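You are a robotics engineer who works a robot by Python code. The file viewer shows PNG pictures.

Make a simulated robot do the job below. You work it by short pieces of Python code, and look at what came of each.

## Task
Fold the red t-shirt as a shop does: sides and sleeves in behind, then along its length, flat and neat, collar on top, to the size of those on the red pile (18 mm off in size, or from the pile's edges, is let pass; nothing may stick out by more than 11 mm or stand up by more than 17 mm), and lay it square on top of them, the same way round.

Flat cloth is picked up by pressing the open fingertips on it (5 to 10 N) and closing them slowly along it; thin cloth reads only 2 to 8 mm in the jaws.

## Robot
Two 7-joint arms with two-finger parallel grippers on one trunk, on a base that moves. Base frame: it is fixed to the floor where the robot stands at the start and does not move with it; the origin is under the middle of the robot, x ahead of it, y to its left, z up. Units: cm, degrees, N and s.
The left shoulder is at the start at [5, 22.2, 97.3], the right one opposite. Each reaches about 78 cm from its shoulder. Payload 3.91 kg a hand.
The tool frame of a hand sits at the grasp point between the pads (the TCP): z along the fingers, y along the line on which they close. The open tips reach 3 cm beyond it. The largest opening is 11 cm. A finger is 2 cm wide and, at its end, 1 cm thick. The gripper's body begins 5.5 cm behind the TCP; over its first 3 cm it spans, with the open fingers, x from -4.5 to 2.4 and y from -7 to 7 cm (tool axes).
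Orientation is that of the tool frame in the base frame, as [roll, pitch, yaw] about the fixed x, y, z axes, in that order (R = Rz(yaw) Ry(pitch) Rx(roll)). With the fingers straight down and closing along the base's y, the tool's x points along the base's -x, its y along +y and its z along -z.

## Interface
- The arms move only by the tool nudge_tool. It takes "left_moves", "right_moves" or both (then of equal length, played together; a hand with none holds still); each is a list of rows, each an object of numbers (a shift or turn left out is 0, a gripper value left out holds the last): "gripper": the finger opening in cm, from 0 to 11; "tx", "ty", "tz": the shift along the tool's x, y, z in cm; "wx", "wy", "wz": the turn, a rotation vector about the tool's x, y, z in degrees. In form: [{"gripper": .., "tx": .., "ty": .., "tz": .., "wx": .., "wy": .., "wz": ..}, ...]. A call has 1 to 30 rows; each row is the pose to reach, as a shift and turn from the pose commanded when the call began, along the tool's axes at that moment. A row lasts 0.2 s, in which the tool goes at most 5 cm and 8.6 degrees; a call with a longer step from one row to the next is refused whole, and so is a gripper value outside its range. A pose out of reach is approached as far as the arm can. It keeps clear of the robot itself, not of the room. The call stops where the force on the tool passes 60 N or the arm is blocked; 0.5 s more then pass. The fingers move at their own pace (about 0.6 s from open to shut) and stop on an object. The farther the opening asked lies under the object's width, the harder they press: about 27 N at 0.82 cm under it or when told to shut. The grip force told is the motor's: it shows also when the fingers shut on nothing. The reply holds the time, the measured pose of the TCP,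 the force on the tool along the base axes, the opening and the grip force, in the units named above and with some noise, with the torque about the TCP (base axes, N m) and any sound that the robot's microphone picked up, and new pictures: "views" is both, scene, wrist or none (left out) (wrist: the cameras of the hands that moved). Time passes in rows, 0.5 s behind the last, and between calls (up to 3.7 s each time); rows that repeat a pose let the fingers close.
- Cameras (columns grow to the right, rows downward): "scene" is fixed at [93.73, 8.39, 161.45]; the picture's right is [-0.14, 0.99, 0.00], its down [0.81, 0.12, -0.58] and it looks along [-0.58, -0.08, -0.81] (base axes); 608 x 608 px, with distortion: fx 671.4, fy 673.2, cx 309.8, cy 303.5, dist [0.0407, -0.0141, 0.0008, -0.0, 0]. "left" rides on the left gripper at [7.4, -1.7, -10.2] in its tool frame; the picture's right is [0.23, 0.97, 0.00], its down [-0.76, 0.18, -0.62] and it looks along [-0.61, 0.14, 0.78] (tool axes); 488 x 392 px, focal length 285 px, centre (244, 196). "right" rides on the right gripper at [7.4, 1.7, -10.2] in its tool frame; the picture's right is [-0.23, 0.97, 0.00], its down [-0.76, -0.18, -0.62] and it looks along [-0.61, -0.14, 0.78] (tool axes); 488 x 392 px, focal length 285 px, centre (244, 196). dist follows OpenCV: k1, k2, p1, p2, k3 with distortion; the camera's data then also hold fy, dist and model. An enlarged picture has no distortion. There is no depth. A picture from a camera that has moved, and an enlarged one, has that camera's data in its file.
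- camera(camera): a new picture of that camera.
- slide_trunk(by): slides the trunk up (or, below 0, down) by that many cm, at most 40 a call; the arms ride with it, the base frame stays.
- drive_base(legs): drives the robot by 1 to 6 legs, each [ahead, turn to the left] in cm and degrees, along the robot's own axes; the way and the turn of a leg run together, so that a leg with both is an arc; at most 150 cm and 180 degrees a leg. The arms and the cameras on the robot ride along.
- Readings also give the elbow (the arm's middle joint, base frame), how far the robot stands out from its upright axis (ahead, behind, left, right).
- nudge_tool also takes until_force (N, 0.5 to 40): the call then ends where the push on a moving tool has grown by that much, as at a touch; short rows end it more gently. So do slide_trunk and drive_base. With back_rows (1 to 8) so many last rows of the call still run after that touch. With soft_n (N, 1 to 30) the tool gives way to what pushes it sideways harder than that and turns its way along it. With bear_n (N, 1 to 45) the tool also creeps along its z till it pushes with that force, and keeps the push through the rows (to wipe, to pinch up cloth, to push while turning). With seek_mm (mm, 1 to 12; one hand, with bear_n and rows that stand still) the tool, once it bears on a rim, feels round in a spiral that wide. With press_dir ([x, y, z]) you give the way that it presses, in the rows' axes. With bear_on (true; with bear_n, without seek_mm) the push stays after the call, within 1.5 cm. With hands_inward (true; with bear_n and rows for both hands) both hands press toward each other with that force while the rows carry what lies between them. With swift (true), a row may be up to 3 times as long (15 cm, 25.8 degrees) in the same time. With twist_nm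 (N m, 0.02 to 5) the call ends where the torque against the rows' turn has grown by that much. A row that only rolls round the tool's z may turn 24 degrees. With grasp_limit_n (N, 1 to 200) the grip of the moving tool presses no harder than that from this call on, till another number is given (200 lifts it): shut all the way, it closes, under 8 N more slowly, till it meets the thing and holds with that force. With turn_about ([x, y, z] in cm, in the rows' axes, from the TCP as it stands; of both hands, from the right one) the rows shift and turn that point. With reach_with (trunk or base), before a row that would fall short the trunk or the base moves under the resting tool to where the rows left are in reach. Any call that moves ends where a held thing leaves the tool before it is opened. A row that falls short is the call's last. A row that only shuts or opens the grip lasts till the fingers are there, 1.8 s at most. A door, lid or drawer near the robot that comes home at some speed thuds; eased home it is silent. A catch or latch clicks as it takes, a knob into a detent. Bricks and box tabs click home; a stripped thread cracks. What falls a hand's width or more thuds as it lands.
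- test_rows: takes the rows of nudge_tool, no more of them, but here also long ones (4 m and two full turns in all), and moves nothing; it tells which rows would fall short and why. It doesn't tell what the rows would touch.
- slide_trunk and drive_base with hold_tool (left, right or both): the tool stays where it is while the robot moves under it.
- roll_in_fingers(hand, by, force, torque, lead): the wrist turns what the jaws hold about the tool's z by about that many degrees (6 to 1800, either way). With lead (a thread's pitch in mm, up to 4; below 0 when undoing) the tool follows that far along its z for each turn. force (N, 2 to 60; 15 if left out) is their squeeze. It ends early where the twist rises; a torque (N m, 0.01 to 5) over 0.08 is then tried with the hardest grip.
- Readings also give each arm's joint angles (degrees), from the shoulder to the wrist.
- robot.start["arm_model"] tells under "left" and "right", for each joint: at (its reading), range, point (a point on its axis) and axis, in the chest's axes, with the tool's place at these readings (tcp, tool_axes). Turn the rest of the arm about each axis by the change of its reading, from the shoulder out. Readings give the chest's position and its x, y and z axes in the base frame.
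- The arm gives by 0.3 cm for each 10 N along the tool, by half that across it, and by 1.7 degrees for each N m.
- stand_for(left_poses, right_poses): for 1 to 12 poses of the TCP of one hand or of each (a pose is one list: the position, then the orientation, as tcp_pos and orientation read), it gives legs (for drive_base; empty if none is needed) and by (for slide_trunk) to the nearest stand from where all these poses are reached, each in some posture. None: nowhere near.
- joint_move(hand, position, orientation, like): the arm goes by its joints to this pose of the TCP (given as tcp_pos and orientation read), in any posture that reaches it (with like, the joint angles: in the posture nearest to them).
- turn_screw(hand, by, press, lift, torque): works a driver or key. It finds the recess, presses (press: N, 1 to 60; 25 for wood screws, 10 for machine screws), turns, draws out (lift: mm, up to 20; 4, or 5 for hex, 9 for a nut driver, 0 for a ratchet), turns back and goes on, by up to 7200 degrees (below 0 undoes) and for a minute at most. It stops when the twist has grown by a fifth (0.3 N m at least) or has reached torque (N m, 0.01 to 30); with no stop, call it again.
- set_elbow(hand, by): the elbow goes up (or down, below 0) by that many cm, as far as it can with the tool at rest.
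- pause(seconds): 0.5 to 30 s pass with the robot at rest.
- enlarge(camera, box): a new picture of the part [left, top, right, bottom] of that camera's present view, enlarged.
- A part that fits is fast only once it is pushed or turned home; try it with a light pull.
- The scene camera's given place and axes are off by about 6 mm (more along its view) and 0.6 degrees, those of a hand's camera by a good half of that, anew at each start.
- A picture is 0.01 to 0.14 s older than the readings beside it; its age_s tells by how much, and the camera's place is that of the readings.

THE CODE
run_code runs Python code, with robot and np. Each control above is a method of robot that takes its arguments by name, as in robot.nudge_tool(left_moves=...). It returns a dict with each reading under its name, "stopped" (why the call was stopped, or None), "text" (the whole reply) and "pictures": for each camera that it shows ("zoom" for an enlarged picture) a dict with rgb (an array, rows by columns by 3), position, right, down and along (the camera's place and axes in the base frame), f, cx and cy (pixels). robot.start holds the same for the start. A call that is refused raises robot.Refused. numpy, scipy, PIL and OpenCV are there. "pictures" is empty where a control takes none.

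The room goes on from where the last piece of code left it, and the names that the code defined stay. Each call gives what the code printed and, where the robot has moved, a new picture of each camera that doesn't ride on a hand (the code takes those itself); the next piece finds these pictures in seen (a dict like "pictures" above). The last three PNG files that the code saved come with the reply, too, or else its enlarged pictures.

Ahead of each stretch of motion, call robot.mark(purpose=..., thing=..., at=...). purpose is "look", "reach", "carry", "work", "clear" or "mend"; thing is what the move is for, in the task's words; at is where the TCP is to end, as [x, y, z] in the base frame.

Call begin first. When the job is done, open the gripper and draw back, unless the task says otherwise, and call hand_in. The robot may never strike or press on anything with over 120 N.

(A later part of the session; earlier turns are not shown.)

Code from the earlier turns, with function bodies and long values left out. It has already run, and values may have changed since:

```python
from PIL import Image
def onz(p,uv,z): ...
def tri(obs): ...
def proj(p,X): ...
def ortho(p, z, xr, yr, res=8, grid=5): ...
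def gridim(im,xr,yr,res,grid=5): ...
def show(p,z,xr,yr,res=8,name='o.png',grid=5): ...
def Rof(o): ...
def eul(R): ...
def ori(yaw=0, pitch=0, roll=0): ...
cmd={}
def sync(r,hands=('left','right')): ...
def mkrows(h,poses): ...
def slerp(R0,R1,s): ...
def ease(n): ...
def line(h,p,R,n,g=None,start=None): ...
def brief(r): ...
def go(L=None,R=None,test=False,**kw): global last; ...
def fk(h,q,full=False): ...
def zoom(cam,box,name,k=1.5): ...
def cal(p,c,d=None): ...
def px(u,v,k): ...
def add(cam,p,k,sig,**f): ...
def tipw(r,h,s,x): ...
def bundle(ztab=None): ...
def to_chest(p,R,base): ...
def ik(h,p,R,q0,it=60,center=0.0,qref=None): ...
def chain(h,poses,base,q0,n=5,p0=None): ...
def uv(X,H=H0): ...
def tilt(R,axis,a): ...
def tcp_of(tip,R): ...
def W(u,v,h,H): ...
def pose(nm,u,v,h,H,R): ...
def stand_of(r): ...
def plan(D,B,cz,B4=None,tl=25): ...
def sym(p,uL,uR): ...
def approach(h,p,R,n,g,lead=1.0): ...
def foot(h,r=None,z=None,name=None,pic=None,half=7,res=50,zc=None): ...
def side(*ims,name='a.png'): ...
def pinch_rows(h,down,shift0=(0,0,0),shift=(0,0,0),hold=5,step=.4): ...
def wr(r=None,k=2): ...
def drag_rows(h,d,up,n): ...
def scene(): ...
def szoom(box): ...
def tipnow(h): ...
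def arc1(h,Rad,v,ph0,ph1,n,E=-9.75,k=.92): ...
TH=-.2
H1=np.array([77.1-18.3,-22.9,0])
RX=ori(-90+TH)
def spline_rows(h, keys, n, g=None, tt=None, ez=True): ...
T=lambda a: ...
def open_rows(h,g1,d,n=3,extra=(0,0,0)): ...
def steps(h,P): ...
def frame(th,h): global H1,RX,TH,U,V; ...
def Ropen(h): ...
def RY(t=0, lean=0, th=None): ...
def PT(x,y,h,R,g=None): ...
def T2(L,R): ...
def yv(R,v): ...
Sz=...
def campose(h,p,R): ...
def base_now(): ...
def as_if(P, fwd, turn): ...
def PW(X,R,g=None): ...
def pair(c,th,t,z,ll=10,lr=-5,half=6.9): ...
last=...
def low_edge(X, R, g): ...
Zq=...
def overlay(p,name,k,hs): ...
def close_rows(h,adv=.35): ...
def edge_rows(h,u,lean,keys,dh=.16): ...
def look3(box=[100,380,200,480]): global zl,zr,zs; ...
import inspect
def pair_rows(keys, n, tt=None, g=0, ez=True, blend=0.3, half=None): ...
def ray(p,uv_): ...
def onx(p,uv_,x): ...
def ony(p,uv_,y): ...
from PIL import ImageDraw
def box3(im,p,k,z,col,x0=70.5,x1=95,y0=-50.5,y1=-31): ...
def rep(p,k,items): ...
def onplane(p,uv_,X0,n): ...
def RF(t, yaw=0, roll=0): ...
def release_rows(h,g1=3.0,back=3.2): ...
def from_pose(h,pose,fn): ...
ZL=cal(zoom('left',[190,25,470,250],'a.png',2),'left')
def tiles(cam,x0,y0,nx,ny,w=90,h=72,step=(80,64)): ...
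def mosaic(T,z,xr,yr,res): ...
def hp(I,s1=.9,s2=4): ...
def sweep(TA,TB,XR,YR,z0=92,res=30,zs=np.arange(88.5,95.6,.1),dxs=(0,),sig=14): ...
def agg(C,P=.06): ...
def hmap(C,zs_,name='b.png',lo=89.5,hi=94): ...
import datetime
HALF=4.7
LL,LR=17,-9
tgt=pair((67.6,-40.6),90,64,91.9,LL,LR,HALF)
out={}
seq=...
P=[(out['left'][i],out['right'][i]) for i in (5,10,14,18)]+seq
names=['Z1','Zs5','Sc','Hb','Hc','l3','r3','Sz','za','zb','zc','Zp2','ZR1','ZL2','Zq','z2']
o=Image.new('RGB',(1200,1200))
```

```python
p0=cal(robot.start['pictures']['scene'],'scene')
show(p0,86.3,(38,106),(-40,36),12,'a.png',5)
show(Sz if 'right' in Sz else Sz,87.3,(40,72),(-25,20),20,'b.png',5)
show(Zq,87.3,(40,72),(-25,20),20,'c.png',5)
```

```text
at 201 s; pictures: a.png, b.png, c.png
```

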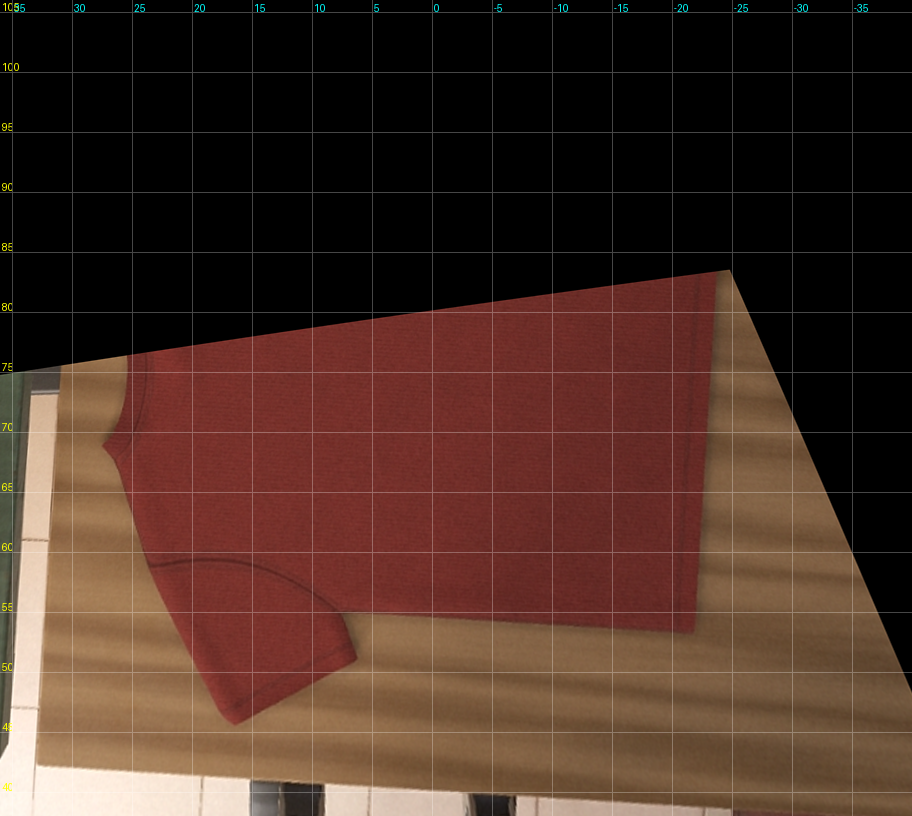

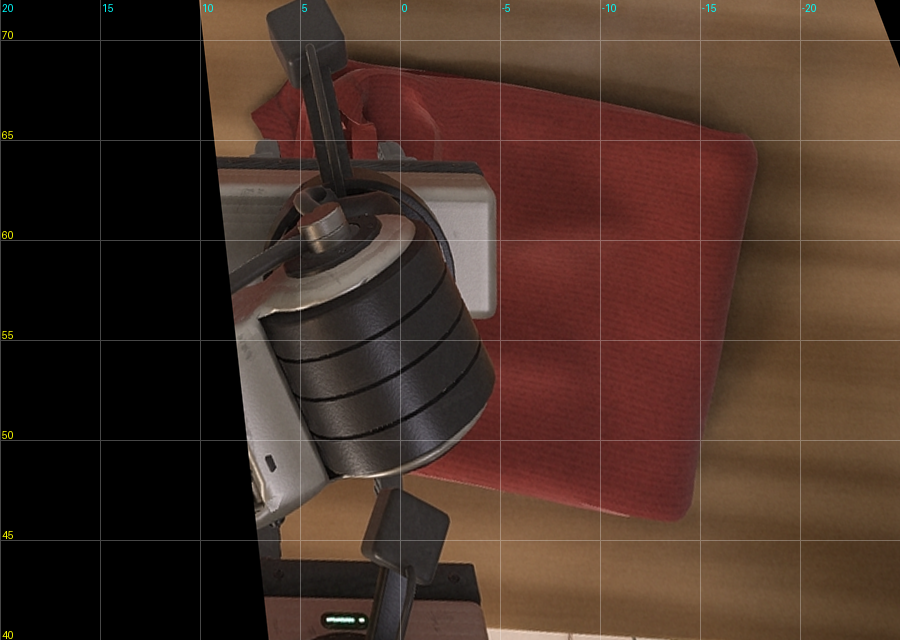

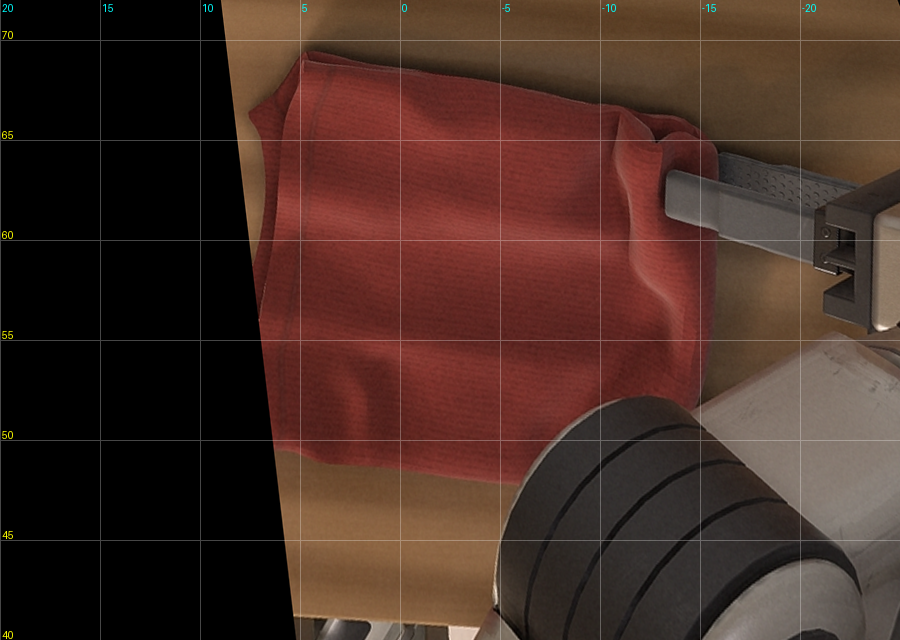

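```python
robot.mark(purpose='mend',thing='red t-shirt',at=[float(x) for x in out['left'][-1][0].round(1)])
r=go(out['left'],out['right'],views='wrist')
PL4=cal(r['pictures']['left'],'left');PR4=cal(r['pictures']['right'],'right')
zl=cal(zoom('left',[130,0,380,230],'a.png',2),'left');zr=cal(zoom('right',[100,0,380,230],'c.png',2),'right')
overlay(zl,'a.png',2,['left']);overlay(zr,'c.png',2,['right'])
```

```text
t 205.6 stopped None
left [65.03, -35.01, 93.2] [114.9, 7.2, 74.7] F [1.4, 2.9, -0.3] gap 3.76 gf 0.0 J [81.7, -10.7, -118.9, 88.5, 20.0, -90.6, 38.6] el [60.9, -7.1, 114.6]
right [64.89, -45.68, 93.2] [115.9, -4.1, 98.1] F [-0.2, 1.5, 3.2] gap 3.83 gf 0.2 J [19.0, 54.7, -39.1, 112.0, -147.0, 27.0, -62.6] el [20.51, -57.1, 103.01]
base [24.28, -9.91, -19.7] chest [24.35, -9.86, 119.76] [-43.8, 4.4] out [54.0, 29.0, 29.0, 53.0]
at 206 s; pictures: scene, a.png, c.png
```

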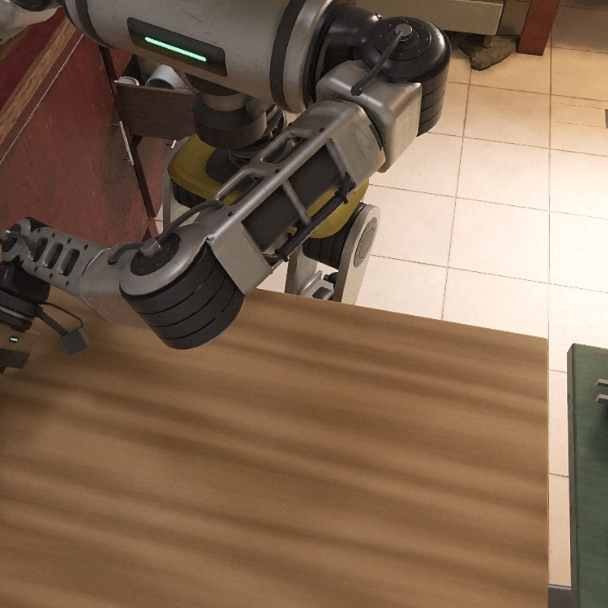

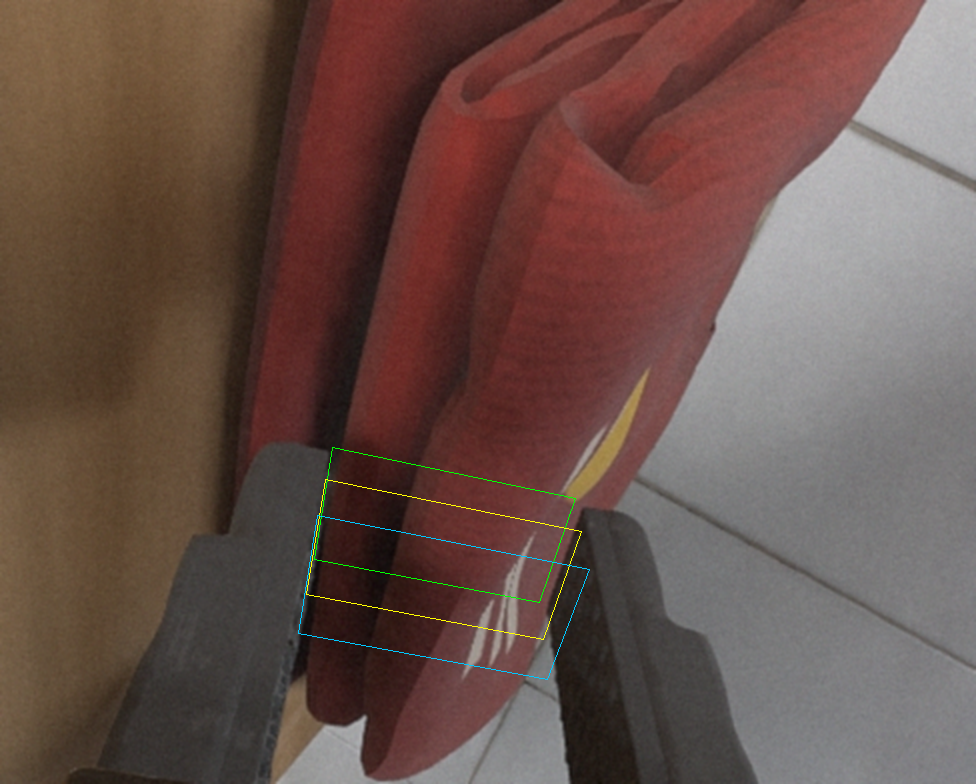

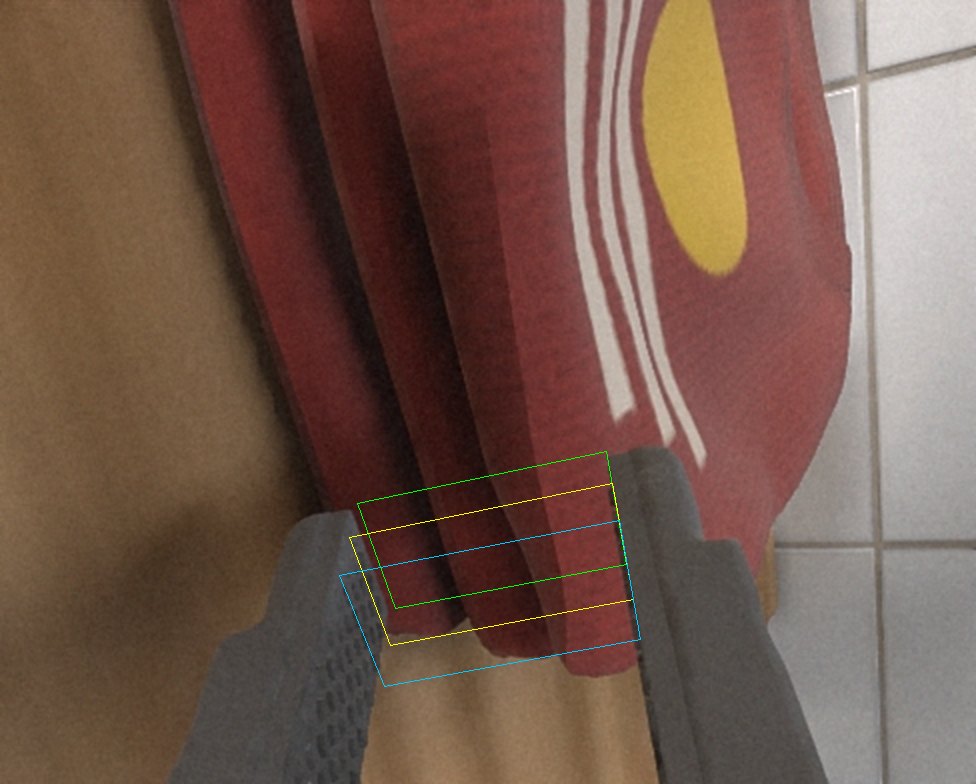

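```python
for nm,p,Q in [('L under',zl,[(500,210),(470,330),(440,420),(400,590)]),('L crease',zl,[(530,240),(490,420),(440,600)]),('L pile',zl,[(415,150),(350,400)]),('R under',zr,[(372,0),(420,200),(470,400),(490,480)]),('R crease',zr,[(487,110),(515,350)]),('R pile',zr,[(293,0),(400,430)])]:
    for q in Q: print(nm,q,[tuple(onx(p,px(*q,2),x).round(1)) for x in (69.6,70.1,70.6)])
print(tri([(zl,px(463,678,2)),(zr,px(612,420,2))]),tri([(ZL,px(601,692,2)),(zr,px(612,420,2))]),tri([(ZL,px(670,583,2)),(zr,px(706,458,2))]))
```

```text
L under (500, 210) [(69.6, -31.9, 90.8), (70.1, -32.2, 90.6), (70.6, -32.5, 90.4)]
L under (470, 330) [(69.6, -33.8, 90.8), (70.1, -34.2, 90.6), (70.6, -34.6, 90.5)]
L under (440, 420) [(69.6, -35.7, 90.7), (70.1, -36.2, 90.5), (70.6, -36.7, 90.4)]
L under (400, 590) [(69.6, -40.3, 90.8), (70.1, -41.0, 90.7), (70.6, -41.6, 90.5)]
L crease (530, 240) [(69.6, -32.1, 91.3), (70.1, -32.4, 91.2), (70.6, -32.7, 91.0)]
L crease (490, 420) [(69.6, -35.2, 91.6), (70.1, -35.6, 91.4), (70.6, -36.1, 91.3)]
L crease (440, 600) [(69.6, -39.9, 91.7), (70.1, -40.6, 91.6), (70.6, -41.2, 91.5)]
L pile (415, 150) [(69.6, -31.7, 89.4), (70.1, -32.0, 89.1), (70.6, -32.3, 88.9)]
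L pile (350, 400) [(69.6, -36.4, 89.0), (70.1, -36.9, 88.7), (70.6, -37.3, 88.5)]
R under (372, 0) [(69.6, -37.9, 90.7), (70.1, -37.9, 90.4), (70.6, -37.8, 90.0)]
R under (420, 200) [(69.6, -40.5, 90.7), (70.1, -40.6, 90.4), (70.6, -40.6, 90.0)]
R under (470, 400) [(69.6, -43.7, 90.7), (70.1, -43.8, 90.4), (70.6, -43.9, 90.0)]
R under (490, 480) [(69.6, -45.1, 90.7), (70.1, -45.3, 90.4), (70.6, -45.5, 90.1)]
R crease (487, 110) [(69.6, -39.6, 92.1), (70.1, -39.6, 91.9), (70.6, -39.6, 91.6)]
R crease (515, 350) [(69.6, -42.9, 91.8), (70.1, -43.1, 91.5), (70.6, -43.2, 91.2)]
R pile (293, 0) [(69.6, -37.6, 89.4), (70.1, -37.5, 89.0), (70.6, -37.4, 88.6)]
R pile (400, 430) [(69.6, -44.1, 89.1), (70.1, -44.2, 88.7), (70.6, -44.4, 88.3)]
(array([ 71.64, -44.82,  92.33]), [0.06, 0.06]) (array([ 71.58, -44.81,  92.27]), [0.02, 0.02]) (array([ 75.62, -47.09,  92.43]), [0.04, 0.04])
at 206 s; pictures: none, as the robot has not moved
```

```python
sync(last)
def nose_rows(h,y,lean,keys,t=64):
    R=RY(t,lean,90);out=[]
    for x,z,g,gc in keys: out.append((tcp_of(low_edge([x,y,z],R,g),R),R,gc))
    return out
keys=[(67.7,90.2,3.8,3.8),(69.0,90.25,3.8,3.8),(69.9,90.3,3.8,3.8),(70.0,90.75,3.7,3.7),(70.2,91.15,3.4,3.4),(70.7,91.25,3.0,3.0),(71.1,91.3,2.5,2.5),(71.25,91.3,1.9,1.9),(71.3,91.3,1.2,0),(71.3,91.3,.8,0),(71.3,91.3,.8,0)]
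A=nose_rows('left',-40.6+HALF,LL,keys);B=nose_rows('right',-40.6-HALF,LR,keys)
print(steps('left',A),steps('right',B))
robot.mark(purpose='mend',thing='red t-shirt',at=[float(x) for x in A[-1][0].round(1)])
r=go(A,B)
zl=cal(zoom('left',[130,0,380,230],'a.png',2),'left');zr=cal(zoom('right',[100,0,380,230],'c.png',2),'right')
overlay(zl,'a.png',2,['left']);overlay(zr,'c.png',2,['right'])
```

```text
(1.3, 0.21) (1.3, 0.24)
t 207.9 stopped None
left [68.87, -35.0, 92.92] [114.9, 7.2, 74.7] F [2.6, 2.7, 0.8] gap 0.56 gf 17.0 J [82.7, -8.2, -119.7, 84.6, 19.8, -84.1, 37.2] el [61.7, -6.0, 115.0]
right [68.87, -45.82, 92.96] [115.4, -4.0, 98.2] F [-0.1, 0.8, 2.8] gap 0.58 gf 19.2 J [26.7, 49.1, -43.3, 103.9, -143.3, 27.0, -67.3] el [24.1, -56.4, 102.0]
base [24.28, -9.91, -19.7] chest [24.34, -9.86, 119.68] [-43.8, 4.4] out [57.0, 29.0, 29.0, 51.0]
at 208 s; pictures: scene, a.png, c.png
```

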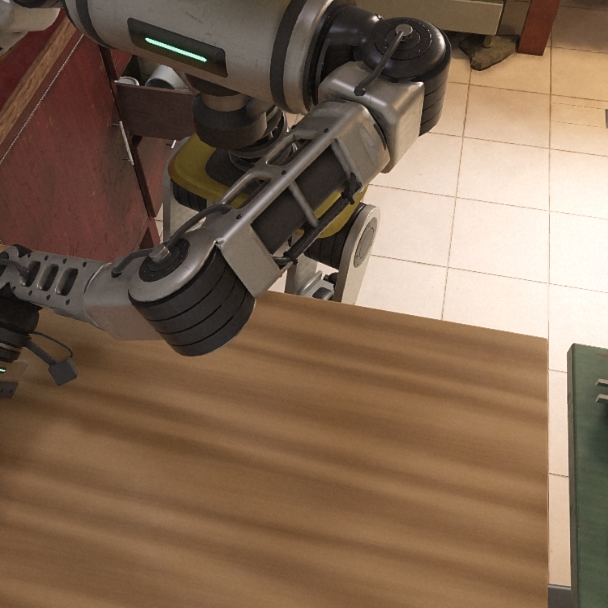

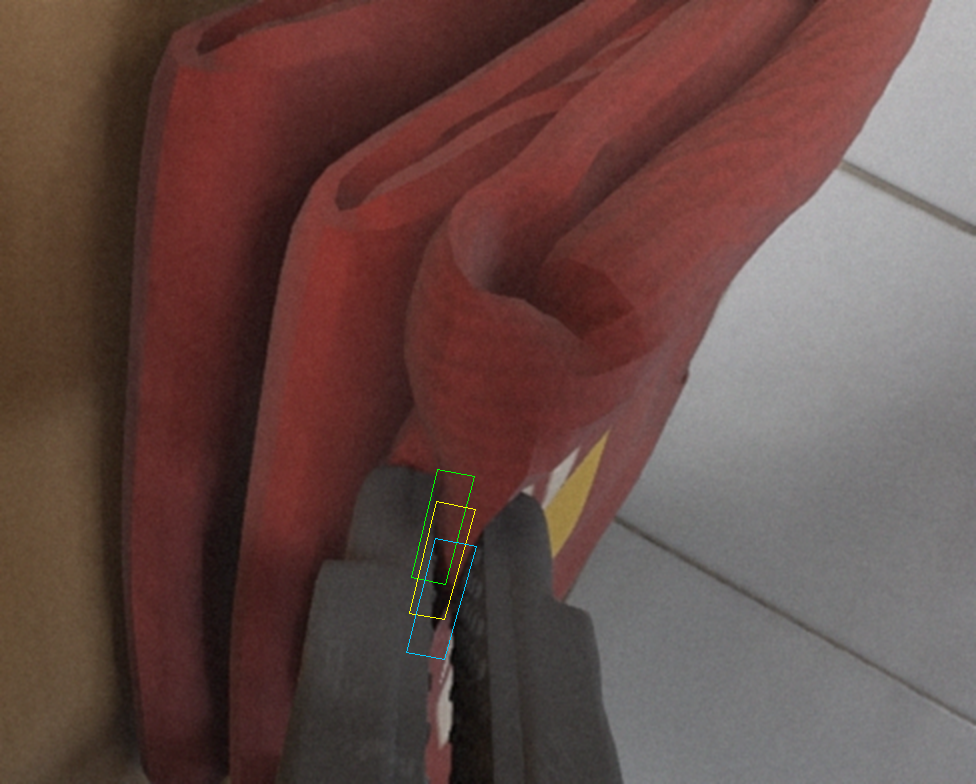

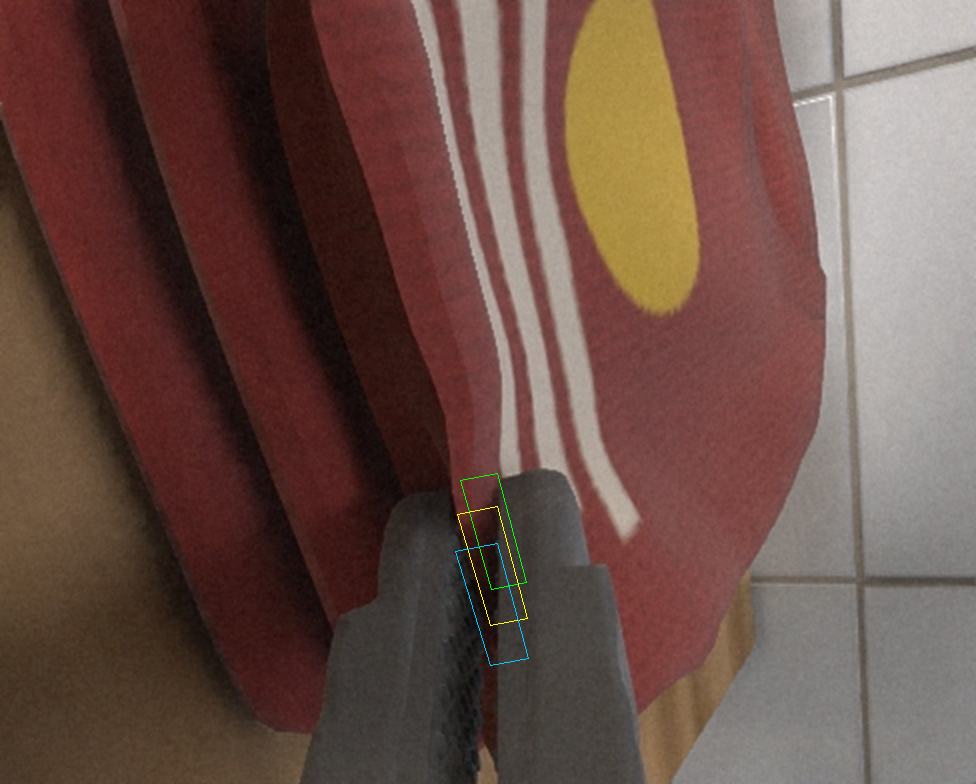

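```python
sync(last)
tl,tr=tipnow('left'),tipnow('right');c0=(tl+tr)/2;print(c0,np.linalg.norm(tl-tr))
def Wk(v,z,t,u=0): p=W(u,v,0,H1);return (p[0],p[1],z,TH,t,LL,LR)
K1=[(*c0,90,64,LL,LR),(73.5,-40.6,97,90,60,LL,LR),(77.5,-40.6,108,90,46,LL,LR),(76,-38,116,78,30,LL,LR),(68,-27,117,42,10,LL,LR)]
K2=[K1[-1],(62.5,-11,116.5,5,-12,LL,LR),Wk(19,113.5,-34,1)]
K3=[K2[-1],Wk(18.8,110,-36,1),Wk(16,106,-38,1),Wk(10.5,100.5,-41,.7),Wk(5,94,-44,.3),Wk(1.2,88.2,-46)]
S=[pair(k[:2],k[3],k[4],k[2],LL,LR,HALF) for k in K1[1:]+K2[1:]+K3[1:]]
S+=[pair(W(0,v,0,H1)[:2],TH,t,z,10,-5,6.5) for v,z,t in [(5,96,-20),(20,94,30),(21,88,45),(10,100,20),(-5,100,-15),(-20,89,-45)]]
T2([p[0] for p in S],[p[1] for p in S])
```

```text
[ 71.49620557 -40.60768066  91.67159087] 9.47429796929187
    left hand would fall short: row 14, 17 (row 14: joint 7 at its end (1 is at the shoulder); short by 1.7 cm and 4.0 degrees; no clear posture reaches the last pose from here; with reach_with the robot looks for a place from which the rows are in reach)
right hand would fall short: row 13, 14, 15 (row 13: joint 2 at its end (1 is at the shoulder); short by 8.7 cm and 28.0 degrees; another posture of the arm reaches the
at 208 s; pictures: scene
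```

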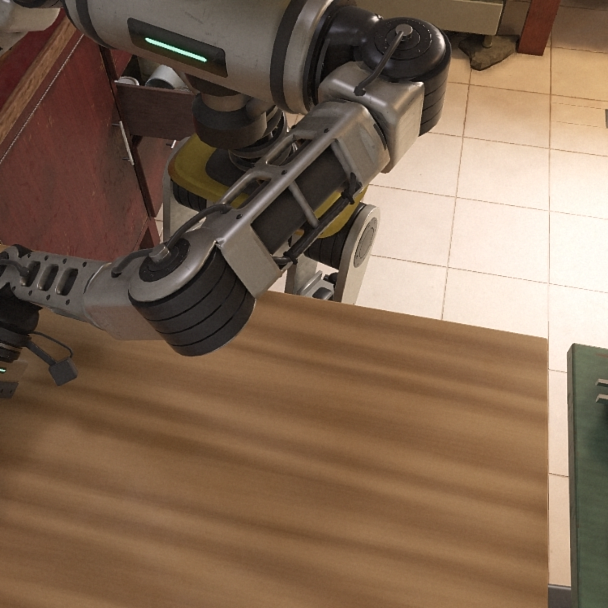

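```python
def pose6(P): return [float(x) for x in np.r_[P[0],P[1].as_euler('xyz',degrees=True)].round(2)]
for v0,ta,tb in [(0,45,-45),(0,35,-35),(-5,45,-45),(-5,35,-35),(-5,25,-35),(-8,35,-35)]:
    S=[pair(W(0,v0+v,0,H1)[:2],TH,t,z,10,-8,6.5) for v,z,t in [(20,88.5,ta),(10,100,ta/2),(-8,100,tb/2),(-21,87.5,tb)]]
    q=robot.stand_for(left_poses=[pose6(p[0]) for p in S],right_poses=[pose6(p[1]) for p in S]);print(v0,ta,tb,q['text'][:200])
print({h:[j['range'] for j in robot.start['arm_model'][h]['joints']] if 'joints' in robot.start['arm_model'][h] else robot.start['arm_model'][h] for h in ('left','right')})
```

```text
0 45 -45 legs: None
by: None
0 35 -35 legs: None
by: None
-5 45 -45 legs: None
by: None
-5 35 -35 legs: None
by: None
-5 25 -35 legs: None
by: None
-8 35 -35 legs: None
by: None
{'left': {'at': [162.75, 21.66, -119.31, 78.84, 152.75, -109.32, 50.14], 'range': [[-66.0, 170.0], [-23.0, 147.0], [-147.0, 147.0], [2.0, 144.0], [-164.0, 164.0], [-115.0, 115.0], [-172.0, 172.0]], 'point': [[5.0, 15.78, 0.0], [5.0, 22.22, 0.0], [7.46, 25.52, 7.92], [14.33, 31.59, 26.74], [20.23, 25.95, 31.47], [32.1, 11.78, 37.94], [32.1, 11.78, 32.44]], 'axis': [[0.0, -1.0, 0.0], [-0.955, 0.0, 0.2966], [-0.2757, -0.369, -0.8876], [0.7792, 0.455, -0.4312], [-0.6056, 0.7237, -0.3308], [-0.7666, -0.6421, -0.0011], [-0.0009, -0.0007, 1.0]], 'slides': [False, False, False, False, False, False, False], 'tcp': [32.11, 11.79, 18.94], 'tool_axes': [[-1.0, -0.0014, -0.0009], [-0.0014, 1.0, 0.0007], [0.0009, 0.0007, -1.0]]}, 'right': {'at': [164.28, 30.72, -118.37, 88.33, -29.79, 108.98, -128.34], 'range': [[-66.0, 170.0], [-23.0, 147.0], [-147.0, 147.0], [2.0, 144.0], [-164.0, 164.0], [-115.0, 115.0], [-172.0, 172.0]], 'point': [[5.0, -15.78, 0.0], [5.0, -22.22, 0.0], [7.08, -26.78, 7.39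], [13.09, -35.91, 25.24], [18.92, -30.15, 29.9], [30.39, -15.63, 36.32], [30.38, -15.61, 30.82]], 'axis': [[0.0, -1.0, 0.0], [0.9626, 0.0, -0.2709], [0.2329, -0.5108, 0.8276], [-0.7813, 0.4084, 0.472], [0.5856, 0.7413, 0.328], [-0.7853, 0.6191, 0.0029], [-0.0005, 0.0041, -1.0]], 'slides': [False, False, False, False, False, False, False], 'tcp': [30.38, -15.55, 17.32], 'tool_axes': [[-1.0, -0.0015, 0.0005], [-0.0015, 1.0, 0.0041], [-0.0005, 0.0041, -1.0]]}}
at 208 s; pictures: scene
```

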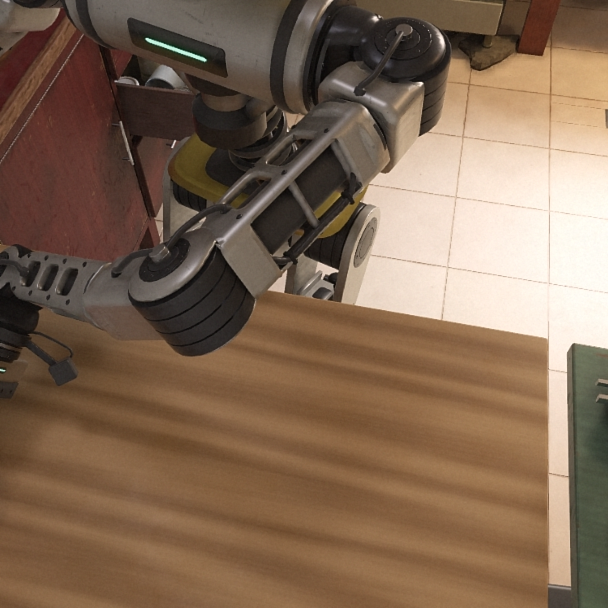

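```python
import re
base=[pair(k[:2],k[3],k[4],k[2],LL,LR,HALF) for k in K1[2:]+K2[1:]+K3[2::2]]
def okrows(S,pre=base):
    P=pre+S;t=robot.test_rows(left_moves=mkrows('left',[p[0] for p in P]),right_moves=mkrows('right',[p[1] for p in P]))['text']
    if 'every row' in t: return 'ok'
    return ' | '.join(m[0]+' '+m[1]+' '+m[2][:60] for m in re.findall(r'(left|right) hand would fall short: row ([\d, ]+) \(row \d+: ([^)]*\)?[^)]*)',t))
print(len(base))
for vv in (20,15,11):
    for t in (0,15,30):
        S=[pair(W(0,v,0,H1)[:2],TH,tt,z,10,-8,6.3) for v,z,tt in [(4,95,-20),(vv,92,t),(vv,88,t)]]
        print('+v',vv,t,okrows(S))
for vv in (-18,-23,-27):
    for t in (-10,-25,-40):
        S=[pair(W(0,v,0,H1)[:2],TH,tt,z,10,-8,6.3) for v,z,tt in [(-5,98,-20),(vv,87.5,t)]]
        print('-v',vv,t,okrows(S))
```

```text
7
+v 20 0 right 9, 10 joint 2 at its end (1 is at the shoulder); short by 3.9 cm a
+v 20 15 right 9, 10 joint 2 at its end (1 is at the shoulder); short by 6.9 cm a
+v 20 30 right 9, 10 joint 2 at its end (1 is at the shoulder); short by 9.2 cm a
+v 15 0 ok
+v 15 15 right 9, 10 joint 2 at its end (1 is at the shoulder); short by 3.3 cm a
+v 15 30 right 9, 10 joint 2 at its end (1 is at the shoulder); short by 5.6 cm a
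+v 11 0 ok
+v 11 15 right 9, 10 joint 2 at its end (1 is at the shoulder); short by 0.9 cm a
+v 11 30 right 9, 10 joint 2, 6 at its end (1 is at the shoulder); short by 3.0 c
-v -18 -10 ok
-v -18 -25 left 9 joint 2 at its end (1 is at the shoulder); short by 4.3 cm a
-v -18 -40 left 9 joint 2, 6 at its end (1 is at the shoulder); short by 7.8 c
-v -23 -10 left 9 joint 2 at its end (1 is at the shoulder); short by 4.6 cm a
-v -23 -25 left 9 joint 2 at its end (1 is at the shoulder); short by 9.2 cm a
-v -23 -40 left 9 joint 2, 6 at its end (1 is at the shoulder); short by 11.9 
-v -27 -10 left 9 joint 2 at its end (1 is at the shoulder); short by 9.3 cm a
-v -27 -25 left 9 joint 2 at its end (1 is at the shoulder); short by 13.1 cm 
-v -27 -40 left 9 joint 2 at its end (1 is at the shoulder); short by 15.5 cm
at 208 s; pictures: scene
```

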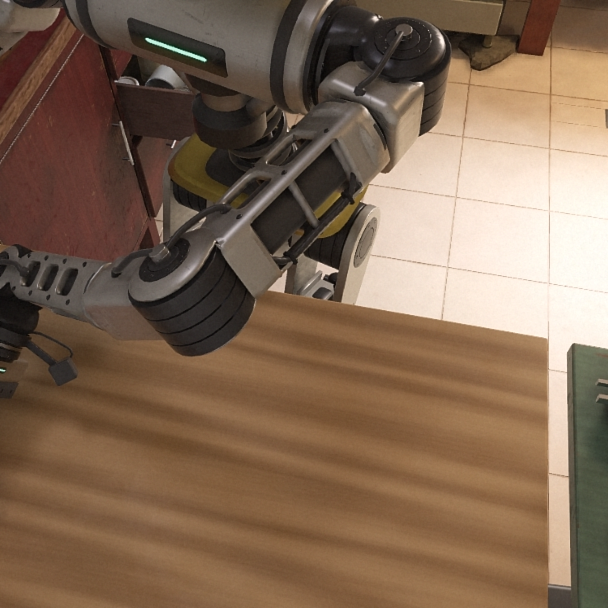

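```python
K=[(*c0,90,64,LL,LR),(73,-40.6,96.5,90,60,LL,LR),(77,-40.6,107.5,90,46,LL,LR),(76,-38,115.5,78,30,LL,LR),(68,-28,116.5,42,10,LL,LR),(62,-14,116,5,-12,LL,LR),Wk(13.5,113.5,-26,1)]
tt=[0,.1,.27,.43,.63,.83,1]
La,Ra=pair_rows(K,30,tt=tt);print(steps('left',La),steps('right',Ra));T2(La,Ra)
K3=[K[-1],Wk(13.3,110,-28,1),Wk(10.5,106,-31,1),Wk(5,100.5,-35,.7),Wk(-1,94,-39,.3),Wk(-4.8,88.2,-42)]
S=[(La[i],Ra[i]) for i in range(2,30,3)]+[pair(k[:2],k[3],k[4],k[2],LL,LR,HALF) for k in K3[1:]+[Wk(-7.5,88.2,-42),Wk(-7.5,93,-30)]]
T2([p[0] for p in S],[p[1] for p in S])
```

```text
(2.78, 9.67) (3.85, 9.67)
    every row is in reach
    every row is in reach
at 208 s; pictures: scene
```

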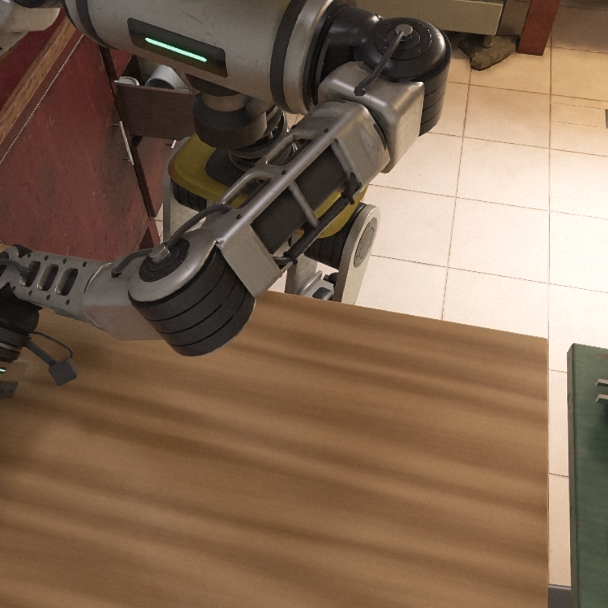

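```python
Ka=[(*c0,90,64,LL,LR),(72.6,-40.6,96,90,61,LL,LR),(75,-40.6,103,90,52,LL,LR)]
Kb=[Ka[-1],(77.3,-40.4,111,87,41,LL,LR),(75.5,-37.5,115.8,74,28,LL,LR),(68,-28,116.5,42,10,LL,LR),(62,-14,116,5,-12,LL,LR),Wk(13.5,113.3,-26,1),Wk(13.2,109.6,-28,1),Wk(10.5,106,-31,1)]
La,Ra=pair_rows(Ka,8)
old=dict(cmd);cmd['left']=La[-1][:2];cmd['right']=Ra[-1][:2]
Lb,Rb=pair_rows(Kb,30,tt=[0,.12,.27,.48,.7,.85,.93,1],ez=False);sb=(steps('left',Lb),steps('right',Rb));print(sb)
cmd.update(old)
if max(s[1] for s in sb)<8.55 and max(s[0] for s in sb)<4.9:
    robot.mark(purpose='mend',thing='red t-shirt',at=[float(x) for x in Lb[-1][0].round(1)])
    r=go(La,Ra)
    if not r['stopped']:
        r=go(Lb,Rb,views='wrist');wr(r)
```

```text
((2.99, 6.94), (3.73, 6.94))
t 210.0 stopped None
left [72.81, -34.95, 104.71] [127.0, 10.8, 76.6] F [2.4, 0.9, -2.9] gap 0.54 gf 17.5 J [96.5, 1.5, -104.1, 88.8, 41.6, -77.2, 21.2] el [64.1, -1.8, 122.5]
right [72.7, -45.77, 104.86] [127.8, -5.4, 96.7] F [-0.7, 3.6, -0.8] gap 0.58 gf 18.6 J [52.5, 45.0, -44.9, 102.1, -124.0, 58.7, -70.1] el [32.0, -57.5, 107.3]
base [24.28, -9.91, -19.7] chest [24.36, -9.86, 119.61] [-43.8, 4.4] out [61.0, 29.0, 29.0, 50.0]
t 216.5 stopped None
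left [64.23, -7.81, 108.29] [-148.2, 14.7, -1.8] F [0.9, 1.8, -0.5] gap 0.47 gf 27.0 J [120.9, 19.8, -121.9, 96.8, 126.3, -102.6, -103.4] el [63.1, 8.8, 133.4]
right [53.75, -5.92, 108.56] [-148.8, -7.4, -15.6] F [0.6, -0.3, 2.2] gap 0.5 gf 16.7 J [104.6, 6.7, -90.5, 119.2, -94.8, 56.8, 111.8] el [48.2, -43.6, 127.2]
base [24.28, -9.91, -19.7] chest [24.35, -9.83, 119.68] [-43.8, 4.4] out [50.0, 29.0, 38.0, 29.0]
at 217 s; pictures: scene, left.png, right.png
```

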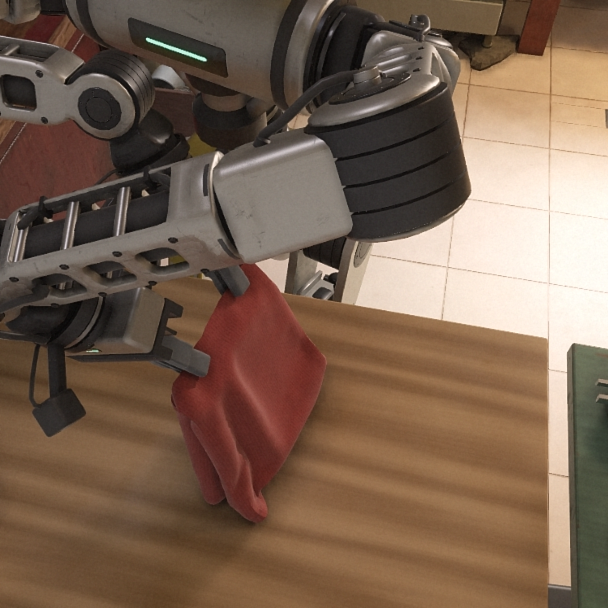

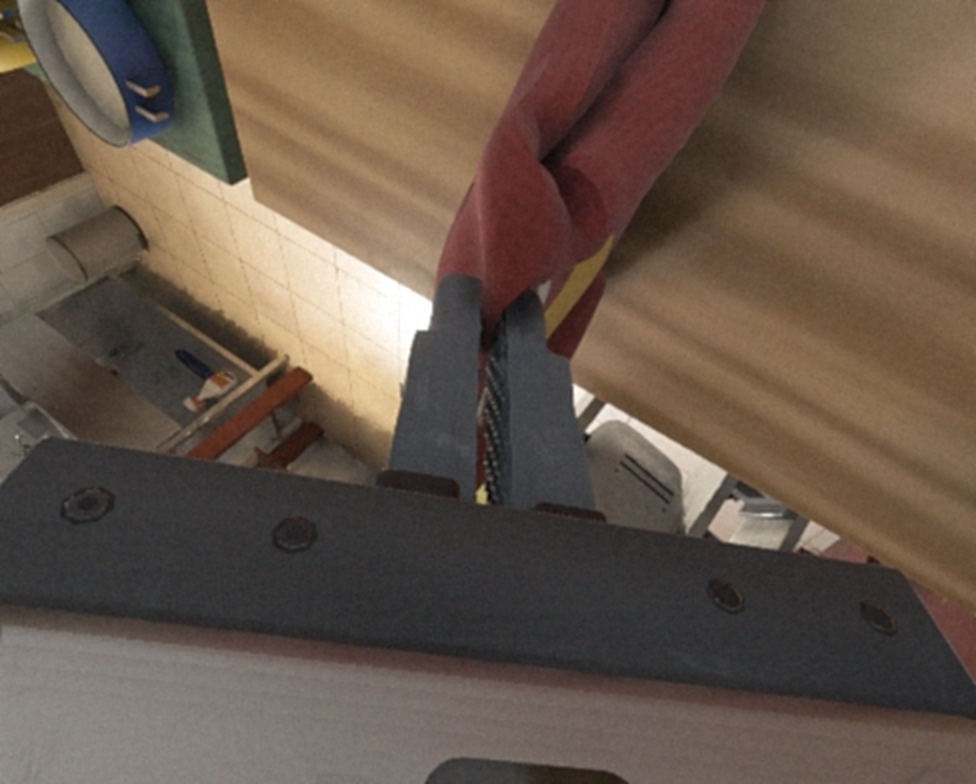

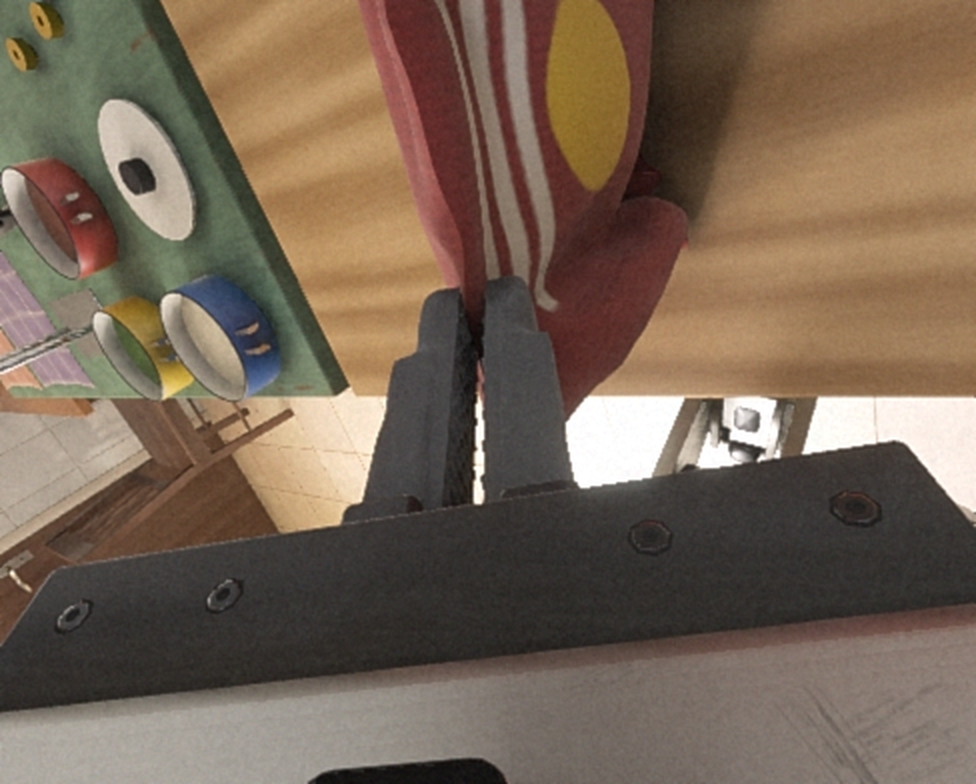

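```python
zs=cal(zoom('scene',[150,330,360,540],'b.png',1.5),'scene');zr=cal(zoom('right',[250,0,400,150],'c.png',2),'right')
for q in [(259,521),(325,362),(212,503)]: print(q,uv(onz(cal(seen['scene'],'scene'),q,86.8),H1).round(1))
```

```text
(259, 521) [12.3 18.2]
(325, 362) [-9.2 18.8]
(212, 503) [12.2 12.5]
at 221 s; pictures: b.png, c.png
```

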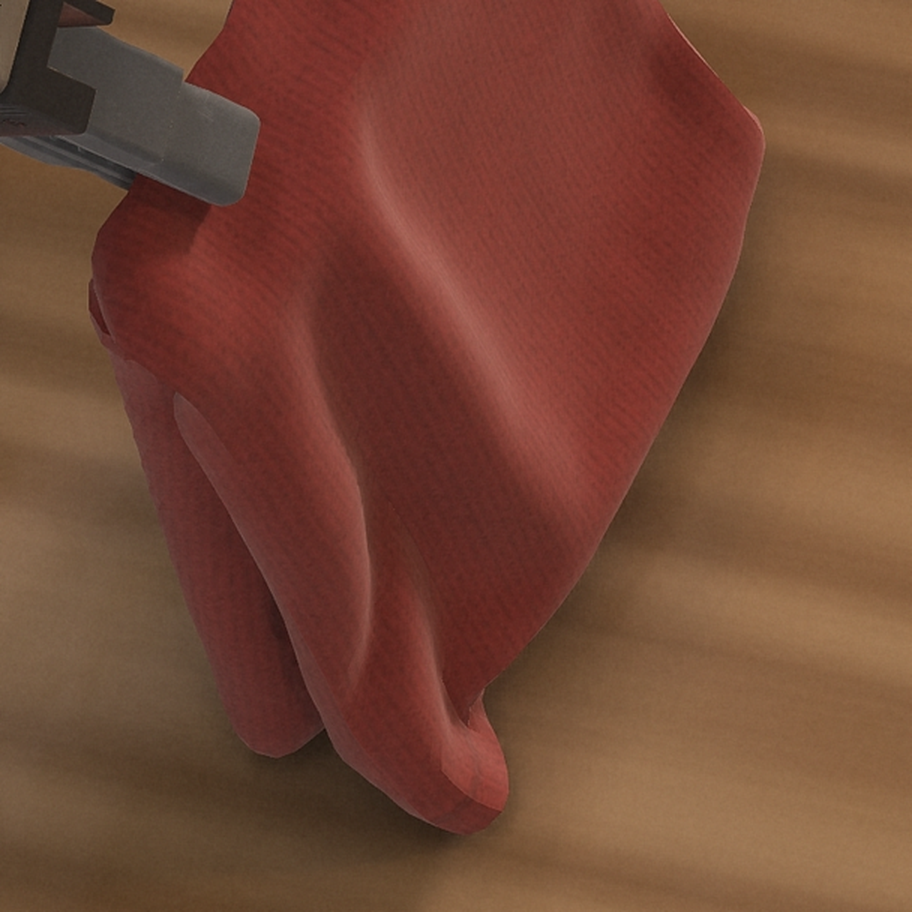

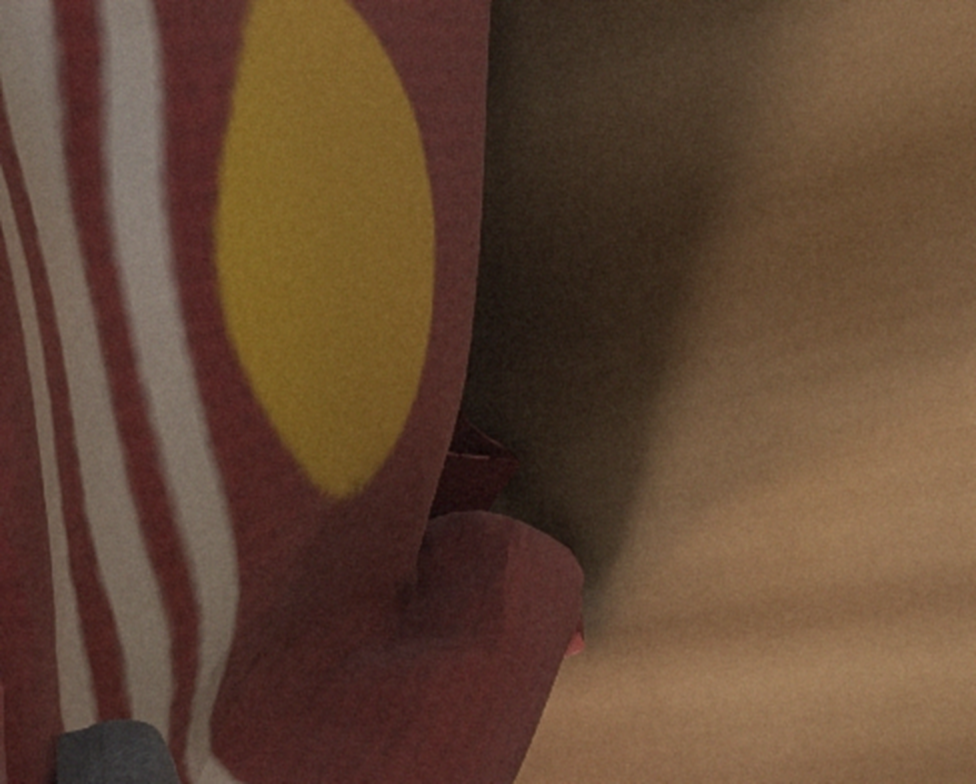

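```python
sync(last)
Kc=[Wk(10.5,106,-31,1),Wk(14.5,111.3,-31,1),Wk(18,112.6,-33,1),Wk(14.5,110.8,-33,1),Wk(9.5,107.5,-34,1),Wk(4,102,-36,.7),Wk(-1.8,94.5,-39,.3),Wk(-5.8,88.3,-41)]
Lc,Rc=pair_rows(Kc,30,tt=[0,.15,.28,.42,.56,.7,.86,1],ez=False);print(steps('left',Lc),steps('right',Rc))
t=robot.test_rows(left_moves=mkrows('left',Lc),right_moves=mkrows('right',Rc))['text'];print(t)
if 'every row' in t:
    robot.mark(purpose='mend',thing='red t-shirt',at=[float(x) for x in Lc[-1][0].round(1)])
    r=go(Lc,Rc,views='wrist');wr(r);zs=cal(zoom('scene',[70,300,330,560],'b.png',1.5),'scene')
```

```text
(2.06, 0.79) (2.06, 0.76)
every row is in reach
t 231.3 stopped None
left [60.01, -24.17, 90.52] [-137.5, 12.5, 0.4] F [0.9, 1.8, -1.9] gap 0.45 gf 27.0 J [85.0, -20.8, -124.1, 45.3, 115.2, -107.8, -102.2] el [57.9, -11.2, 116.1]
right [49.6, -22.23, 90.53] [-138.9, -6.8, -16.4] F [-0.2, 1.7, 3.4] gap 0.5 gf 16.8 J [79.2, 47.0, -115.3, 132.3, -127.0, 30.4, 91.3] el [34.4, -58.9, 114.7]
base [24.28, -9.91, -19.7] chest [24.35, -9.84, 119.62] [-43.8, 4.4] out [52.0, 29.0, 29.0, 50.0]
at 231 s; pictures: scene, left.png, right.png, b.png
```

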